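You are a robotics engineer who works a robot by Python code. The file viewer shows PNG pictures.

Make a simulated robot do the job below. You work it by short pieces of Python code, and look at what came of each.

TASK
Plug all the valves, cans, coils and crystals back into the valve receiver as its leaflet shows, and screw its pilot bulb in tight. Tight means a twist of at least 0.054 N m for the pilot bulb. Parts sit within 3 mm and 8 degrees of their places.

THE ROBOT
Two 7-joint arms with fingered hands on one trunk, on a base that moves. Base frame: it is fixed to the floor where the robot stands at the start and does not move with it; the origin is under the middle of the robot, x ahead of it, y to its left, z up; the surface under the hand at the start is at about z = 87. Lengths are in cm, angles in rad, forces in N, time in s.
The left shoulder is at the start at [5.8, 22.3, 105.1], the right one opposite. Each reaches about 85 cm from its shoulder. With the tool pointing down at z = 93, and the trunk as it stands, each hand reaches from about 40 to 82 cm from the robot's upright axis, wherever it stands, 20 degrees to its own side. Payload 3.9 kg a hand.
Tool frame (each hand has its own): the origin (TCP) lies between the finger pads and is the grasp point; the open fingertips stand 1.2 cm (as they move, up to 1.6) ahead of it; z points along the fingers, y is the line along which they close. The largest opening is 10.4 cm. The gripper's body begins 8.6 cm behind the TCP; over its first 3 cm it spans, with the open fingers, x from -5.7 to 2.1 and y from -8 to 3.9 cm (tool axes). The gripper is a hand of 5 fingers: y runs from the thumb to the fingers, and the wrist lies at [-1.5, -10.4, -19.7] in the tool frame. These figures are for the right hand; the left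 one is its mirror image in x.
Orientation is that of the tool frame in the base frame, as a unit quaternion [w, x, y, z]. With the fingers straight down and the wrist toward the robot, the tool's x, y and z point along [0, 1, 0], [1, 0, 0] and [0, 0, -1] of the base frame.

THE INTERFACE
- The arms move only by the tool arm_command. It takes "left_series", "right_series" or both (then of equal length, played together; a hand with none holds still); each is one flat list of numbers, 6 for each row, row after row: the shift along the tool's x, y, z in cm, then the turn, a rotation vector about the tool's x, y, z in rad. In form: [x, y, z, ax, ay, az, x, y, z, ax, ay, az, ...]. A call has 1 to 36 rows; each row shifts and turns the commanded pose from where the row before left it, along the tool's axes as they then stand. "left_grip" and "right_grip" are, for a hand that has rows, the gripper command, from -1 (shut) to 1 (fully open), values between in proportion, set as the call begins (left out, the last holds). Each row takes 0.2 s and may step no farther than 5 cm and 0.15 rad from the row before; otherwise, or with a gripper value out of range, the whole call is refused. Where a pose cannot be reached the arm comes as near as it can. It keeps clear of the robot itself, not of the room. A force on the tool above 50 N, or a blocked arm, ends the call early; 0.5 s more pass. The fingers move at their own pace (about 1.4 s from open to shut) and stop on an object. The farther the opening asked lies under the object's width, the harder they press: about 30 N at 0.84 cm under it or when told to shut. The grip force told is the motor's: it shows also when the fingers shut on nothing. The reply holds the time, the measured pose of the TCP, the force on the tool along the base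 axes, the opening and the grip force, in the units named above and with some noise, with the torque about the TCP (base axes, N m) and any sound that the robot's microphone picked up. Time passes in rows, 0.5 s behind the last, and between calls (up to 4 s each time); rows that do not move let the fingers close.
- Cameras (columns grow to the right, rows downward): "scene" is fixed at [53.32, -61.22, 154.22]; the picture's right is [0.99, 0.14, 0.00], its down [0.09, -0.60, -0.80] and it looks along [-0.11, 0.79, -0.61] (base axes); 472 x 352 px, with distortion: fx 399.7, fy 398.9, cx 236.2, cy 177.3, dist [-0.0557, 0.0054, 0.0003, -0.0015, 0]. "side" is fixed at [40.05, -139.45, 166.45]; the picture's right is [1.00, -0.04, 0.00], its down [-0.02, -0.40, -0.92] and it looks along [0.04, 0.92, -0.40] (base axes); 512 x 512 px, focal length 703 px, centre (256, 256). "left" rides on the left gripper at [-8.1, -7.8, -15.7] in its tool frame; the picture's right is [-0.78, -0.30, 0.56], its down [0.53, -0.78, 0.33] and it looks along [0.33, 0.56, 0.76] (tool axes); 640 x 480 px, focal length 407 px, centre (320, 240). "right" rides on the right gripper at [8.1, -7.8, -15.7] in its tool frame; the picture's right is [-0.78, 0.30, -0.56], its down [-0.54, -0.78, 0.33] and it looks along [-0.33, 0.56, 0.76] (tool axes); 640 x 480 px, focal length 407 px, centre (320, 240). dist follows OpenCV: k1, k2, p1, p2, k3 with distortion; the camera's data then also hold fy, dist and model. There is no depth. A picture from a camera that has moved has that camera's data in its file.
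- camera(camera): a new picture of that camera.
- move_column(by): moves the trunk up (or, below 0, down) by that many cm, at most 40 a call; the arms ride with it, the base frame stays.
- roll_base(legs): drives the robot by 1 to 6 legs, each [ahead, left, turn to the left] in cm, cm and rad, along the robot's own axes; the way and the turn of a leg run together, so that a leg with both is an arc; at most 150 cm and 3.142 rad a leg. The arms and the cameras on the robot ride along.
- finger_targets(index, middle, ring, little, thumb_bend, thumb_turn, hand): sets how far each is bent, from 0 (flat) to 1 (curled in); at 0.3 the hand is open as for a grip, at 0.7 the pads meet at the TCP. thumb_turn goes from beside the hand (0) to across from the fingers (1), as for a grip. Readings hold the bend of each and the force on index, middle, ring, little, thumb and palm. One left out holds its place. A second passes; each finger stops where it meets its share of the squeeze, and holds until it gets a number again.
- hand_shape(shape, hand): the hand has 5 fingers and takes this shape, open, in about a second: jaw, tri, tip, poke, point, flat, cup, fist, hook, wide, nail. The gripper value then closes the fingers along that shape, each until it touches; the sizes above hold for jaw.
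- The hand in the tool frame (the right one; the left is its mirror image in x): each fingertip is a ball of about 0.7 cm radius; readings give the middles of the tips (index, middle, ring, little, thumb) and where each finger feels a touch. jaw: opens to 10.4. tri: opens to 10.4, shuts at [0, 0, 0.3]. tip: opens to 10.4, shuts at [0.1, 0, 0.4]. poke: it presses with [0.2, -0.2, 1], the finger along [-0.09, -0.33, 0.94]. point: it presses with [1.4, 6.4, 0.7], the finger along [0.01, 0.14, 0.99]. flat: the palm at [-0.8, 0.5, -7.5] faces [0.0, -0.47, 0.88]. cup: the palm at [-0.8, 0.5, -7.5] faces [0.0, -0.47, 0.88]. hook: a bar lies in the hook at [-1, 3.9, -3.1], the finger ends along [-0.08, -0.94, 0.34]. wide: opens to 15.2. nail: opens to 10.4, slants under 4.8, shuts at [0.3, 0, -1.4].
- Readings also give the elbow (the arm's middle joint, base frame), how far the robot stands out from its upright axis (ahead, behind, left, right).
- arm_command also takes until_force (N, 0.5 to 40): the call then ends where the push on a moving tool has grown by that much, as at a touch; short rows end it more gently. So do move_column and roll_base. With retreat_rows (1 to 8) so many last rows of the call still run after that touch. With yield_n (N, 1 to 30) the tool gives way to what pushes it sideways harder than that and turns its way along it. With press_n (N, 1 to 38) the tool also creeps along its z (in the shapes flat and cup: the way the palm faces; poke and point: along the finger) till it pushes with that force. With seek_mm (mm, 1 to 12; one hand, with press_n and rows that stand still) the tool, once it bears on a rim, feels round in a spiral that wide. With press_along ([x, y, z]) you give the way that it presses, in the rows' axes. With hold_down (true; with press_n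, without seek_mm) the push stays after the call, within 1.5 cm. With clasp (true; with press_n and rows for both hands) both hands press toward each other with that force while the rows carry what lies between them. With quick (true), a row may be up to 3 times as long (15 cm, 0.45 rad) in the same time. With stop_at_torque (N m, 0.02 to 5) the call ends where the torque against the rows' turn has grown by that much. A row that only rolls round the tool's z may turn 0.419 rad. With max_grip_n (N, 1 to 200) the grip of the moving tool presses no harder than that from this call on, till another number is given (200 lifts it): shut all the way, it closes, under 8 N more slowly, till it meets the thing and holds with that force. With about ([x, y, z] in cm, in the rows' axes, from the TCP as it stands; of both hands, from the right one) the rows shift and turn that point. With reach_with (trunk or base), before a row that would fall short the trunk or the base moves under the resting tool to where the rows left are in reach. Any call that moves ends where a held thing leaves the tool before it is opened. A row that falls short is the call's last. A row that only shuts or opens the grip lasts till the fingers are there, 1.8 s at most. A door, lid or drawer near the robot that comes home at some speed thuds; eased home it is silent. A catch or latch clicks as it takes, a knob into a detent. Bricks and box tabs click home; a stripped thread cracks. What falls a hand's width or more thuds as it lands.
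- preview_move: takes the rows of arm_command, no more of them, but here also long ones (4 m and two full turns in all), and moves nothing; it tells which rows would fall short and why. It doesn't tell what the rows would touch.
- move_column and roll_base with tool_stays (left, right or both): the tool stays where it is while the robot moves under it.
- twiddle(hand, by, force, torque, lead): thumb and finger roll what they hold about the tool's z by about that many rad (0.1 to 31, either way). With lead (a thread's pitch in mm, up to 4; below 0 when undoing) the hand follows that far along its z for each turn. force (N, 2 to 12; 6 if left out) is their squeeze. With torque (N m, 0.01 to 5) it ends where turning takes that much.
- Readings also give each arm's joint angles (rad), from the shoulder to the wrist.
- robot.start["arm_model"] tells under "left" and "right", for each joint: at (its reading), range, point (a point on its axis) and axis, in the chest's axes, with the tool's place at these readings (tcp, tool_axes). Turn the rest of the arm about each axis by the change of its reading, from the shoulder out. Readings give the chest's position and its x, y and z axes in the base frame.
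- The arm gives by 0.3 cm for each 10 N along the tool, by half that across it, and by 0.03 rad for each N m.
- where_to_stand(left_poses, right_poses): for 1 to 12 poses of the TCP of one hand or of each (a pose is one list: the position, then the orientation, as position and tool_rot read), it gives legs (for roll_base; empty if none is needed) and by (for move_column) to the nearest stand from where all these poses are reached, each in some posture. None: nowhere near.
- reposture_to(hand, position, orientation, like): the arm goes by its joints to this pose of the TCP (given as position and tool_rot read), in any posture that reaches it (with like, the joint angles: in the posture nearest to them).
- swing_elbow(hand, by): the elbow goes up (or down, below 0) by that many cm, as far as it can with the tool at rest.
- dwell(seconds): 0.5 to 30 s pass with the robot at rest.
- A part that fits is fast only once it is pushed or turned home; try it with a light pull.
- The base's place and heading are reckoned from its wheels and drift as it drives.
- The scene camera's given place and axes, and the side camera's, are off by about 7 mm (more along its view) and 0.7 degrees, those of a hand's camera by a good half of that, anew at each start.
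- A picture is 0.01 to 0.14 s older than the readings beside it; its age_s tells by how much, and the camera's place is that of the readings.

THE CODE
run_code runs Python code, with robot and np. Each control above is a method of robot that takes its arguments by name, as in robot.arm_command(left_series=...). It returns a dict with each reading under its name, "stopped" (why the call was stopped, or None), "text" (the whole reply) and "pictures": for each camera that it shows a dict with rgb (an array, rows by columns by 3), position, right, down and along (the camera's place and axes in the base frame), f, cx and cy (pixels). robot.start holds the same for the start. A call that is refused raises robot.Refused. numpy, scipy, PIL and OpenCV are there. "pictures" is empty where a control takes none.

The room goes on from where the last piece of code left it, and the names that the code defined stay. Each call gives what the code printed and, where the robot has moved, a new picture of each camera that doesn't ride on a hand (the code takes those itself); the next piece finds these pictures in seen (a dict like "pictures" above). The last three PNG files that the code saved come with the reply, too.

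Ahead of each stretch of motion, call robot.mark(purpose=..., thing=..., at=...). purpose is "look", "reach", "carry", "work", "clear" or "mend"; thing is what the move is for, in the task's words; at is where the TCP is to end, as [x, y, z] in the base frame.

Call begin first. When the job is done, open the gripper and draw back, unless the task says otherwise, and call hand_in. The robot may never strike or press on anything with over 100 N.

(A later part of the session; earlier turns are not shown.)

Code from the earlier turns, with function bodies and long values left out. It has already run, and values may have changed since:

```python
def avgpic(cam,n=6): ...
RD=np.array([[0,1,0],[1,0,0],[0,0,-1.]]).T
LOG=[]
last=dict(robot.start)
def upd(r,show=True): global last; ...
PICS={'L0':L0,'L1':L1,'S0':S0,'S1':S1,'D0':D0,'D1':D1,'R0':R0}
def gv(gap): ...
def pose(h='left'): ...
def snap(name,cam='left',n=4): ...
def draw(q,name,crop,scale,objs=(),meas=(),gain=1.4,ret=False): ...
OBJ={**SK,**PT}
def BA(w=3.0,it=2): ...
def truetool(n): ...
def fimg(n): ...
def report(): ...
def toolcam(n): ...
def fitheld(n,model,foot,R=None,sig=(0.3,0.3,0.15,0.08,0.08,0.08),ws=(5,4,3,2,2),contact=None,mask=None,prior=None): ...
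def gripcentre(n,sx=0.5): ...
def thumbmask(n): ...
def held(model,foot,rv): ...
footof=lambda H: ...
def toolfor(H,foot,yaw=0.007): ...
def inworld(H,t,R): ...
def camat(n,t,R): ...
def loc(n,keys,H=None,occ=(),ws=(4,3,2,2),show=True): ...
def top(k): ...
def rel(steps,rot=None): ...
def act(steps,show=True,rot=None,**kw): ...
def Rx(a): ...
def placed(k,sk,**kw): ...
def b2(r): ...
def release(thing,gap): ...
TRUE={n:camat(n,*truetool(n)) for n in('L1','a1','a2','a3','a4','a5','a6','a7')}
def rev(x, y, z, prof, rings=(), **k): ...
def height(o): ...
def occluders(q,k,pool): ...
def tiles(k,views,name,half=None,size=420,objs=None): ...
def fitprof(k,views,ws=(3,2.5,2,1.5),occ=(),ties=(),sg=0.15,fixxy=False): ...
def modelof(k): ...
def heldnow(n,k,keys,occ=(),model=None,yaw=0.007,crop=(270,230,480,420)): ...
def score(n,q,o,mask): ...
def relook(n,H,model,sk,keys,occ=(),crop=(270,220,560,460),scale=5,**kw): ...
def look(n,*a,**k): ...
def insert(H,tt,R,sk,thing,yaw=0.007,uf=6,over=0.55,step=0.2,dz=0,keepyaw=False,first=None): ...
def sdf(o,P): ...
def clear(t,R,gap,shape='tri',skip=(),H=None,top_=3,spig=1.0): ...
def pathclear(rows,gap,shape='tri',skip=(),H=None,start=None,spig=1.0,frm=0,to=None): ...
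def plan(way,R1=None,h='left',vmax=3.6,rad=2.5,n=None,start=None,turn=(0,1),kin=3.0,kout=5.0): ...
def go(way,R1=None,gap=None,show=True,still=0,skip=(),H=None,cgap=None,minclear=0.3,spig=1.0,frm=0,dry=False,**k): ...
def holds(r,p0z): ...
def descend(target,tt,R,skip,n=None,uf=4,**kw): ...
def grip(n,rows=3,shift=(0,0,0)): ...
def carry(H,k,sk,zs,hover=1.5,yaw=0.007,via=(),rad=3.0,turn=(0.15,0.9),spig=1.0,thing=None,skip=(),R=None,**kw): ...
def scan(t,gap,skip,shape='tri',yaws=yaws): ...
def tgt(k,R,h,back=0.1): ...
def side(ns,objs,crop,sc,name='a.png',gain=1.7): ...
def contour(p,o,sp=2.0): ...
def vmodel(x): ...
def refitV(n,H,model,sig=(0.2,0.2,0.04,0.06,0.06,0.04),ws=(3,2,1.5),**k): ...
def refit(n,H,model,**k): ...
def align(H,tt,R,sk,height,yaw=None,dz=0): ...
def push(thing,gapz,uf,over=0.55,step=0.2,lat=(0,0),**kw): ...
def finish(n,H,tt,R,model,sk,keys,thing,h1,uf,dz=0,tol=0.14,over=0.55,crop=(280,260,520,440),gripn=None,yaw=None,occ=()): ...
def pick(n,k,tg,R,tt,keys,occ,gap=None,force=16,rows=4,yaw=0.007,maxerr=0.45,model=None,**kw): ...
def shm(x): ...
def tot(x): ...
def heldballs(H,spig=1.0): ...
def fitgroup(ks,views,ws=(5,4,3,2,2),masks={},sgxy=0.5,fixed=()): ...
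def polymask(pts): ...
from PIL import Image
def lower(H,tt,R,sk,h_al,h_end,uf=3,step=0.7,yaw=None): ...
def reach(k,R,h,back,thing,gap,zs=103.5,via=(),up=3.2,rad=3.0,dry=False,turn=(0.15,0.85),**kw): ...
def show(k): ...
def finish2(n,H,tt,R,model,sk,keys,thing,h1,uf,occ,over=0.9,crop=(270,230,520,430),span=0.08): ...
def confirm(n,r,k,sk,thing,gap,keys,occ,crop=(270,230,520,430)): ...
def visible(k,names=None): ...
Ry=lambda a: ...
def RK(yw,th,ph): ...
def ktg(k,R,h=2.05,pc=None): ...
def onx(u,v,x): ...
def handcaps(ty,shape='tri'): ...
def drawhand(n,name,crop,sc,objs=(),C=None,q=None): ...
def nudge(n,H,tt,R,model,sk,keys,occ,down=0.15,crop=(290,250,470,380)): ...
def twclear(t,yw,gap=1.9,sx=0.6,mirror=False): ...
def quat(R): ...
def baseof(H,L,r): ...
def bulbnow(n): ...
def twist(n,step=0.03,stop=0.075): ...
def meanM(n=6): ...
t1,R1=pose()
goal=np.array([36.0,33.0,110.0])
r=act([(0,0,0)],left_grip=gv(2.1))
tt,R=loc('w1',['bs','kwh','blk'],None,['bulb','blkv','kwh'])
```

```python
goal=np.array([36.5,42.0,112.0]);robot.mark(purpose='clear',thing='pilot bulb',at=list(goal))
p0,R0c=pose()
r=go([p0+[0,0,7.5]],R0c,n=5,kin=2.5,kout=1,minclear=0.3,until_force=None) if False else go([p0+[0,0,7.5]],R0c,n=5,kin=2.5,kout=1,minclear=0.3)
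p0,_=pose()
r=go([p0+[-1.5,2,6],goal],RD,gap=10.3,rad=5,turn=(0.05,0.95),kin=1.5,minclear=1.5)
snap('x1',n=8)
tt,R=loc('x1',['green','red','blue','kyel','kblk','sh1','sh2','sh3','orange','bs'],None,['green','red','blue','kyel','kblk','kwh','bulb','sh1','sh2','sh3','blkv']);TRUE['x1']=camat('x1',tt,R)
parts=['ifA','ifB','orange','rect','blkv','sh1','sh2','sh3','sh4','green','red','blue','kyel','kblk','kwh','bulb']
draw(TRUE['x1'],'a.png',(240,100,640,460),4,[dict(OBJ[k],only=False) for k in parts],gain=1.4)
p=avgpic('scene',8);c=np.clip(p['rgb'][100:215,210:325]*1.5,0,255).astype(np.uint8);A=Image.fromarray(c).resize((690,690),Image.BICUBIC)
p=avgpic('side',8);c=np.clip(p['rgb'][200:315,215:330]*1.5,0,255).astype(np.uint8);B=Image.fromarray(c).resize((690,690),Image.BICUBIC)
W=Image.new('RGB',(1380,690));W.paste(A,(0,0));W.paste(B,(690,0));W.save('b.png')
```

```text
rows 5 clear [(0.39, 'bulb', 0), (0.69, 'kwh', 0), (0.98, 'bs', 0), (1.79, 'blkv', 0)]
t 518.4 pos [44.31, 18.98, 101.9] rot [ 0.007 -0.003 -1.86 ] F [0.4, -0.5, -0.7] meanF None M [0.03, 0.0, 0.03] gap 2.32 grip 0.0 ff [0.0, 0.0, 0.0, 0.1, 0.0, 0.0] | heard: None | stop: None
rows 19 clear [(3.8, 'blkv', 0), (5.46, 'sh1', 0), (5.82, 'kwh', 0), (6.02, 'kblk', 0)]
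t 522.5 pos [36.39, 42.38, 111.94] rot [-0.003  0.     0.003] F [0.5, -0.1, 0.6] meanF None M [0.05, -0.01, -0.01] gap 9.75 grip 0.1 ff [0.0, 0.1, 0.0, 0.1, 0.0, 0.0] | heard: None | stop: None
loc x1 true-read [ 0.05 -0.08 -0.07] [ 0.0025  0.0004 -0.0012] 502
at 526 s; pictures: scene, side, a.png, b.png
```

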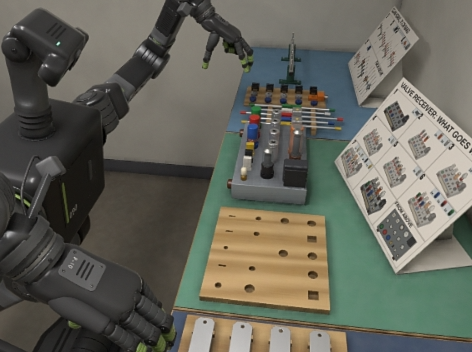

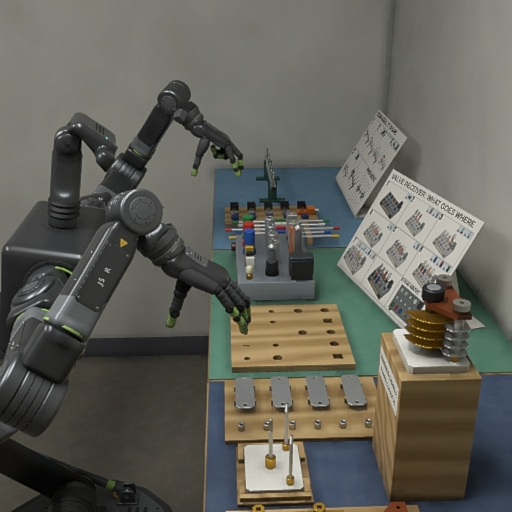

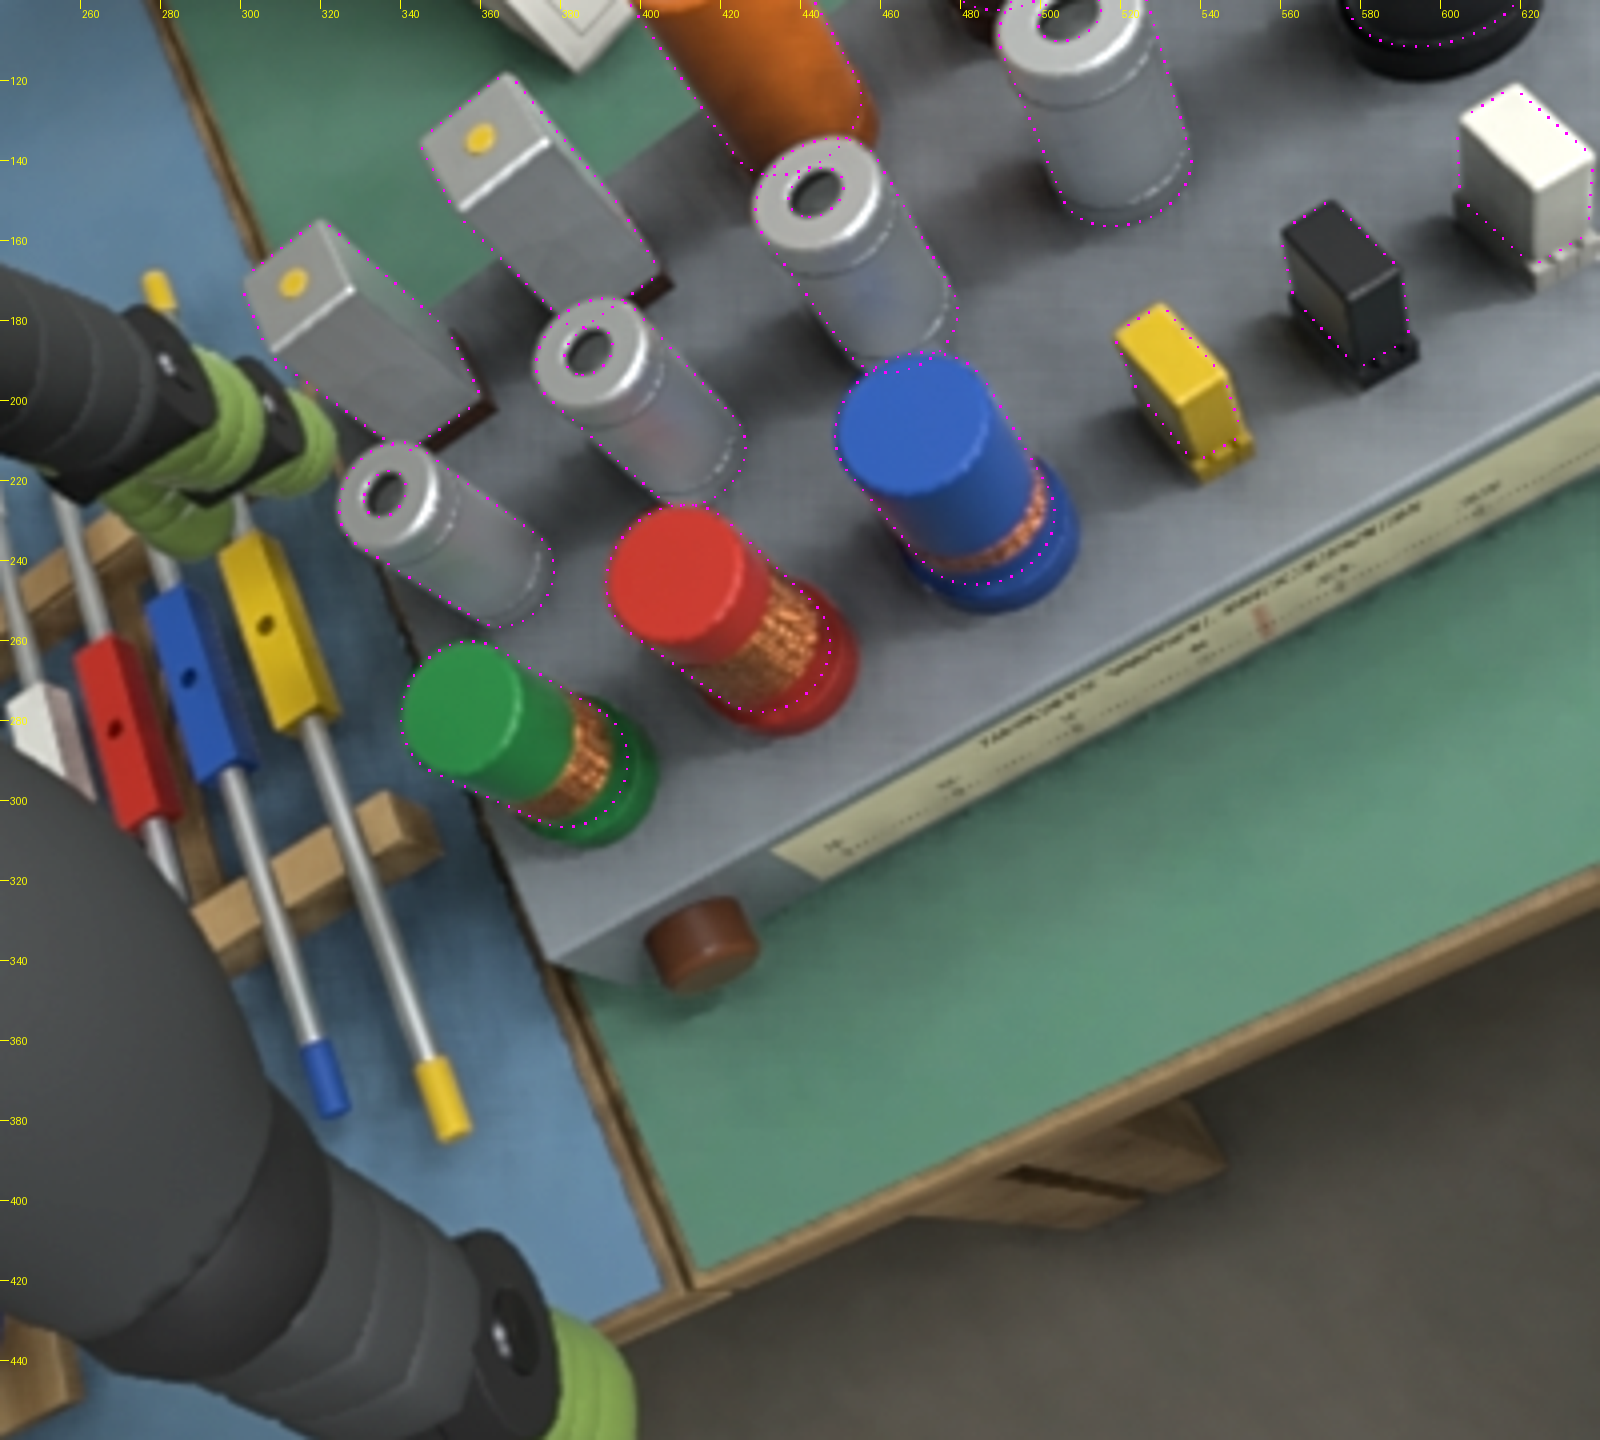

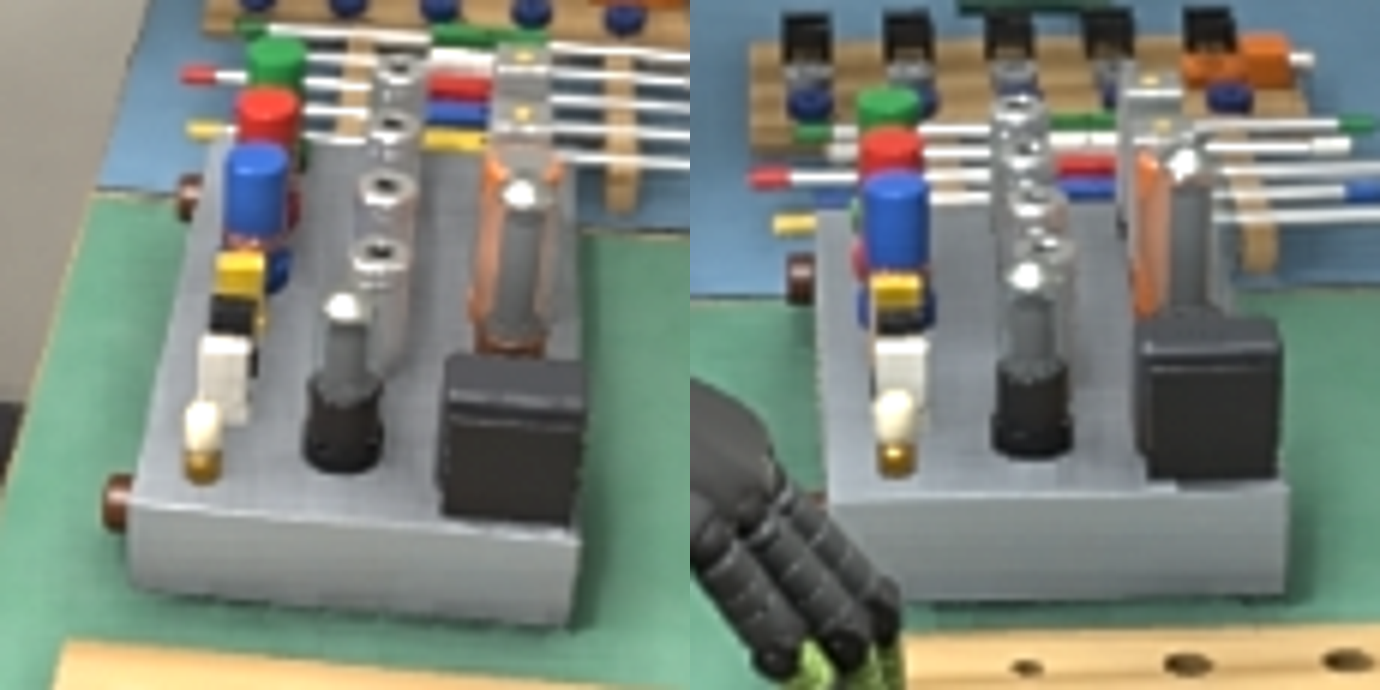

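```python
p=avgpic('scene',10)
A=Image.fromarray(np.clip(p['rgb'][70:280,325:472]*1.2,0,255).astype(np.uint8)).resize((735,1050),Image.LANCZOS)
Bf=Image.fromarray(np.clip(PICS['x1']['rgb']*1.4,0,255).astype(np.uint8))
W=Image.new('RGB',(735+640,1050));W.paste(A,(0,0));W.paste(Bf,(735,0));W.save('a.png')
s0=robot.start['pictures']['side']['rgb'];s1=avgpic('side',4)['rgb']
W=Image.new('RGB',(1200,700));
for i,s in enumerate((s0,s1)): W.paste(Image.fromarray(np.clip(np.array(s,float)[130:480,200:500]*1.2,0,255).astype(np.uint8)).resize((600,700),Image.LANCZOS),(600*i,0))
W.save('b.png')
print([(l['clock'],l['heard']) for l in LOG if l.get('heard')])
```

```text
[(21.5, 'snap'), (39.9, 'snap'), (61.5, 'snap'), (80.0, 'snap'), (99.2, 'snap'), (117.9, 'snap'), (139.4, 'snap'), (158.1, 'snap'), (176.7, 'snap'), (196.7, 'snap'), (219.2, 'snap'), (241.5, 'snap'), (262.8, 'snap'), (282.0, 'snap'), (303.6, 'snap'), (322.5, 'snap'), (345.2, 'snap'), (363.1, 'snap'), (377.9, 'snap')]
at 530 s; pictures: a.png, b.png
```

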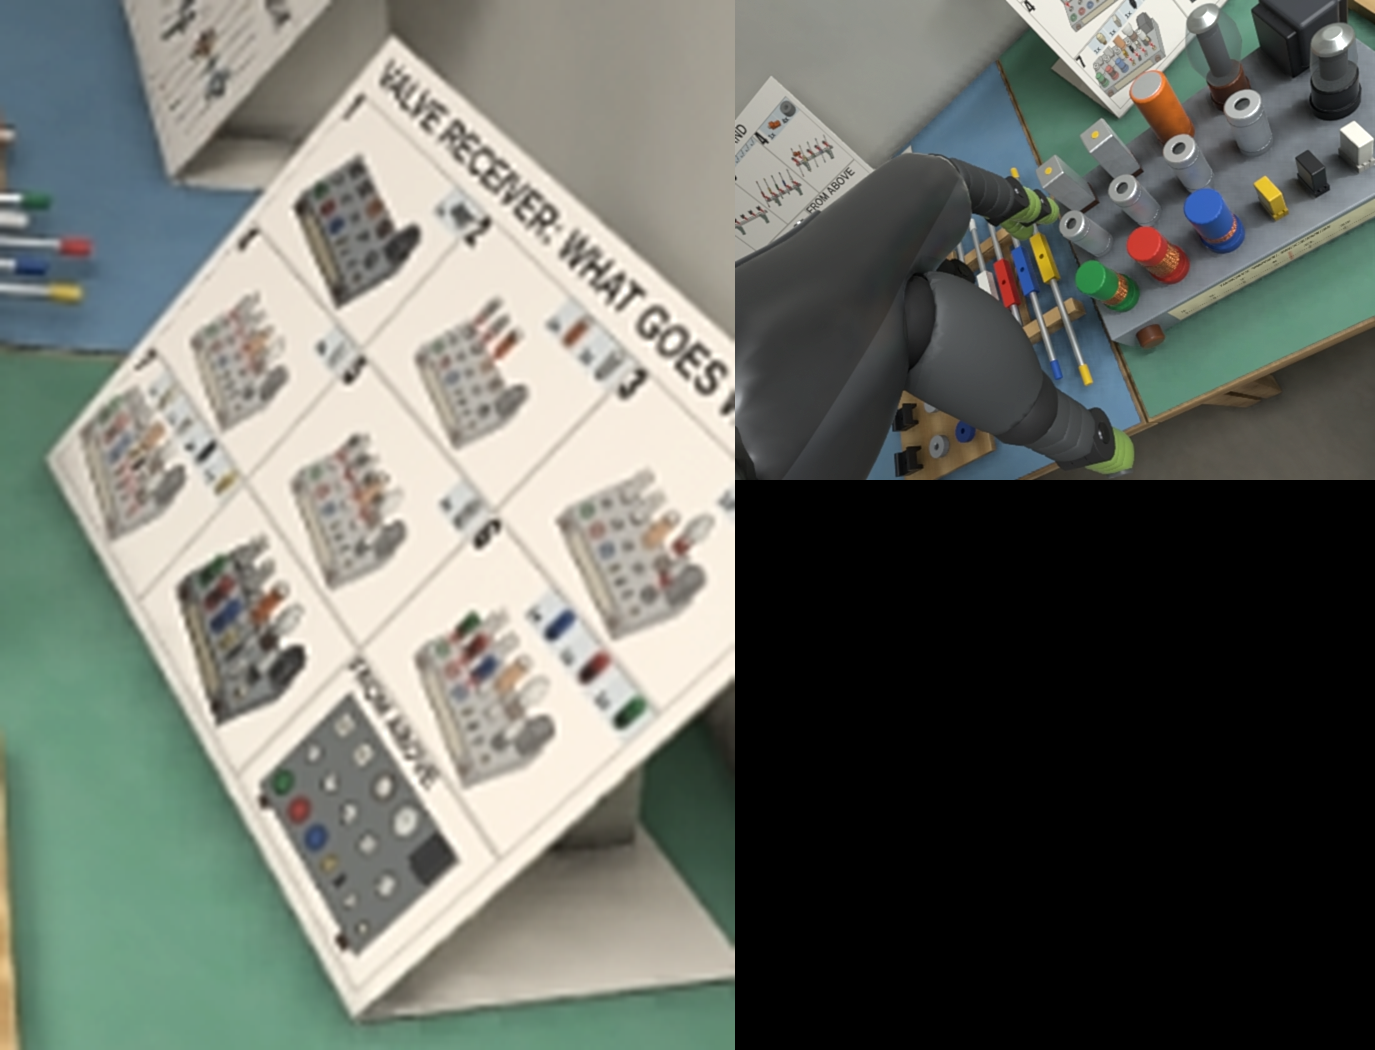

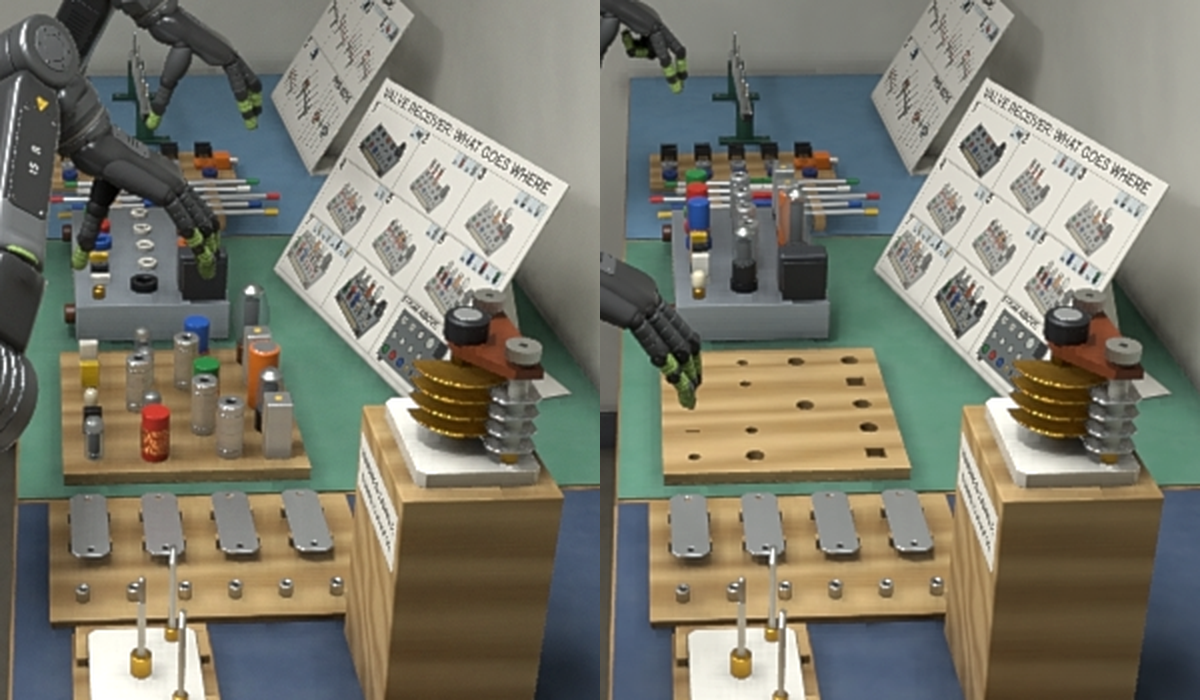

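Request:
hand_in()

```text
Handed in.
```

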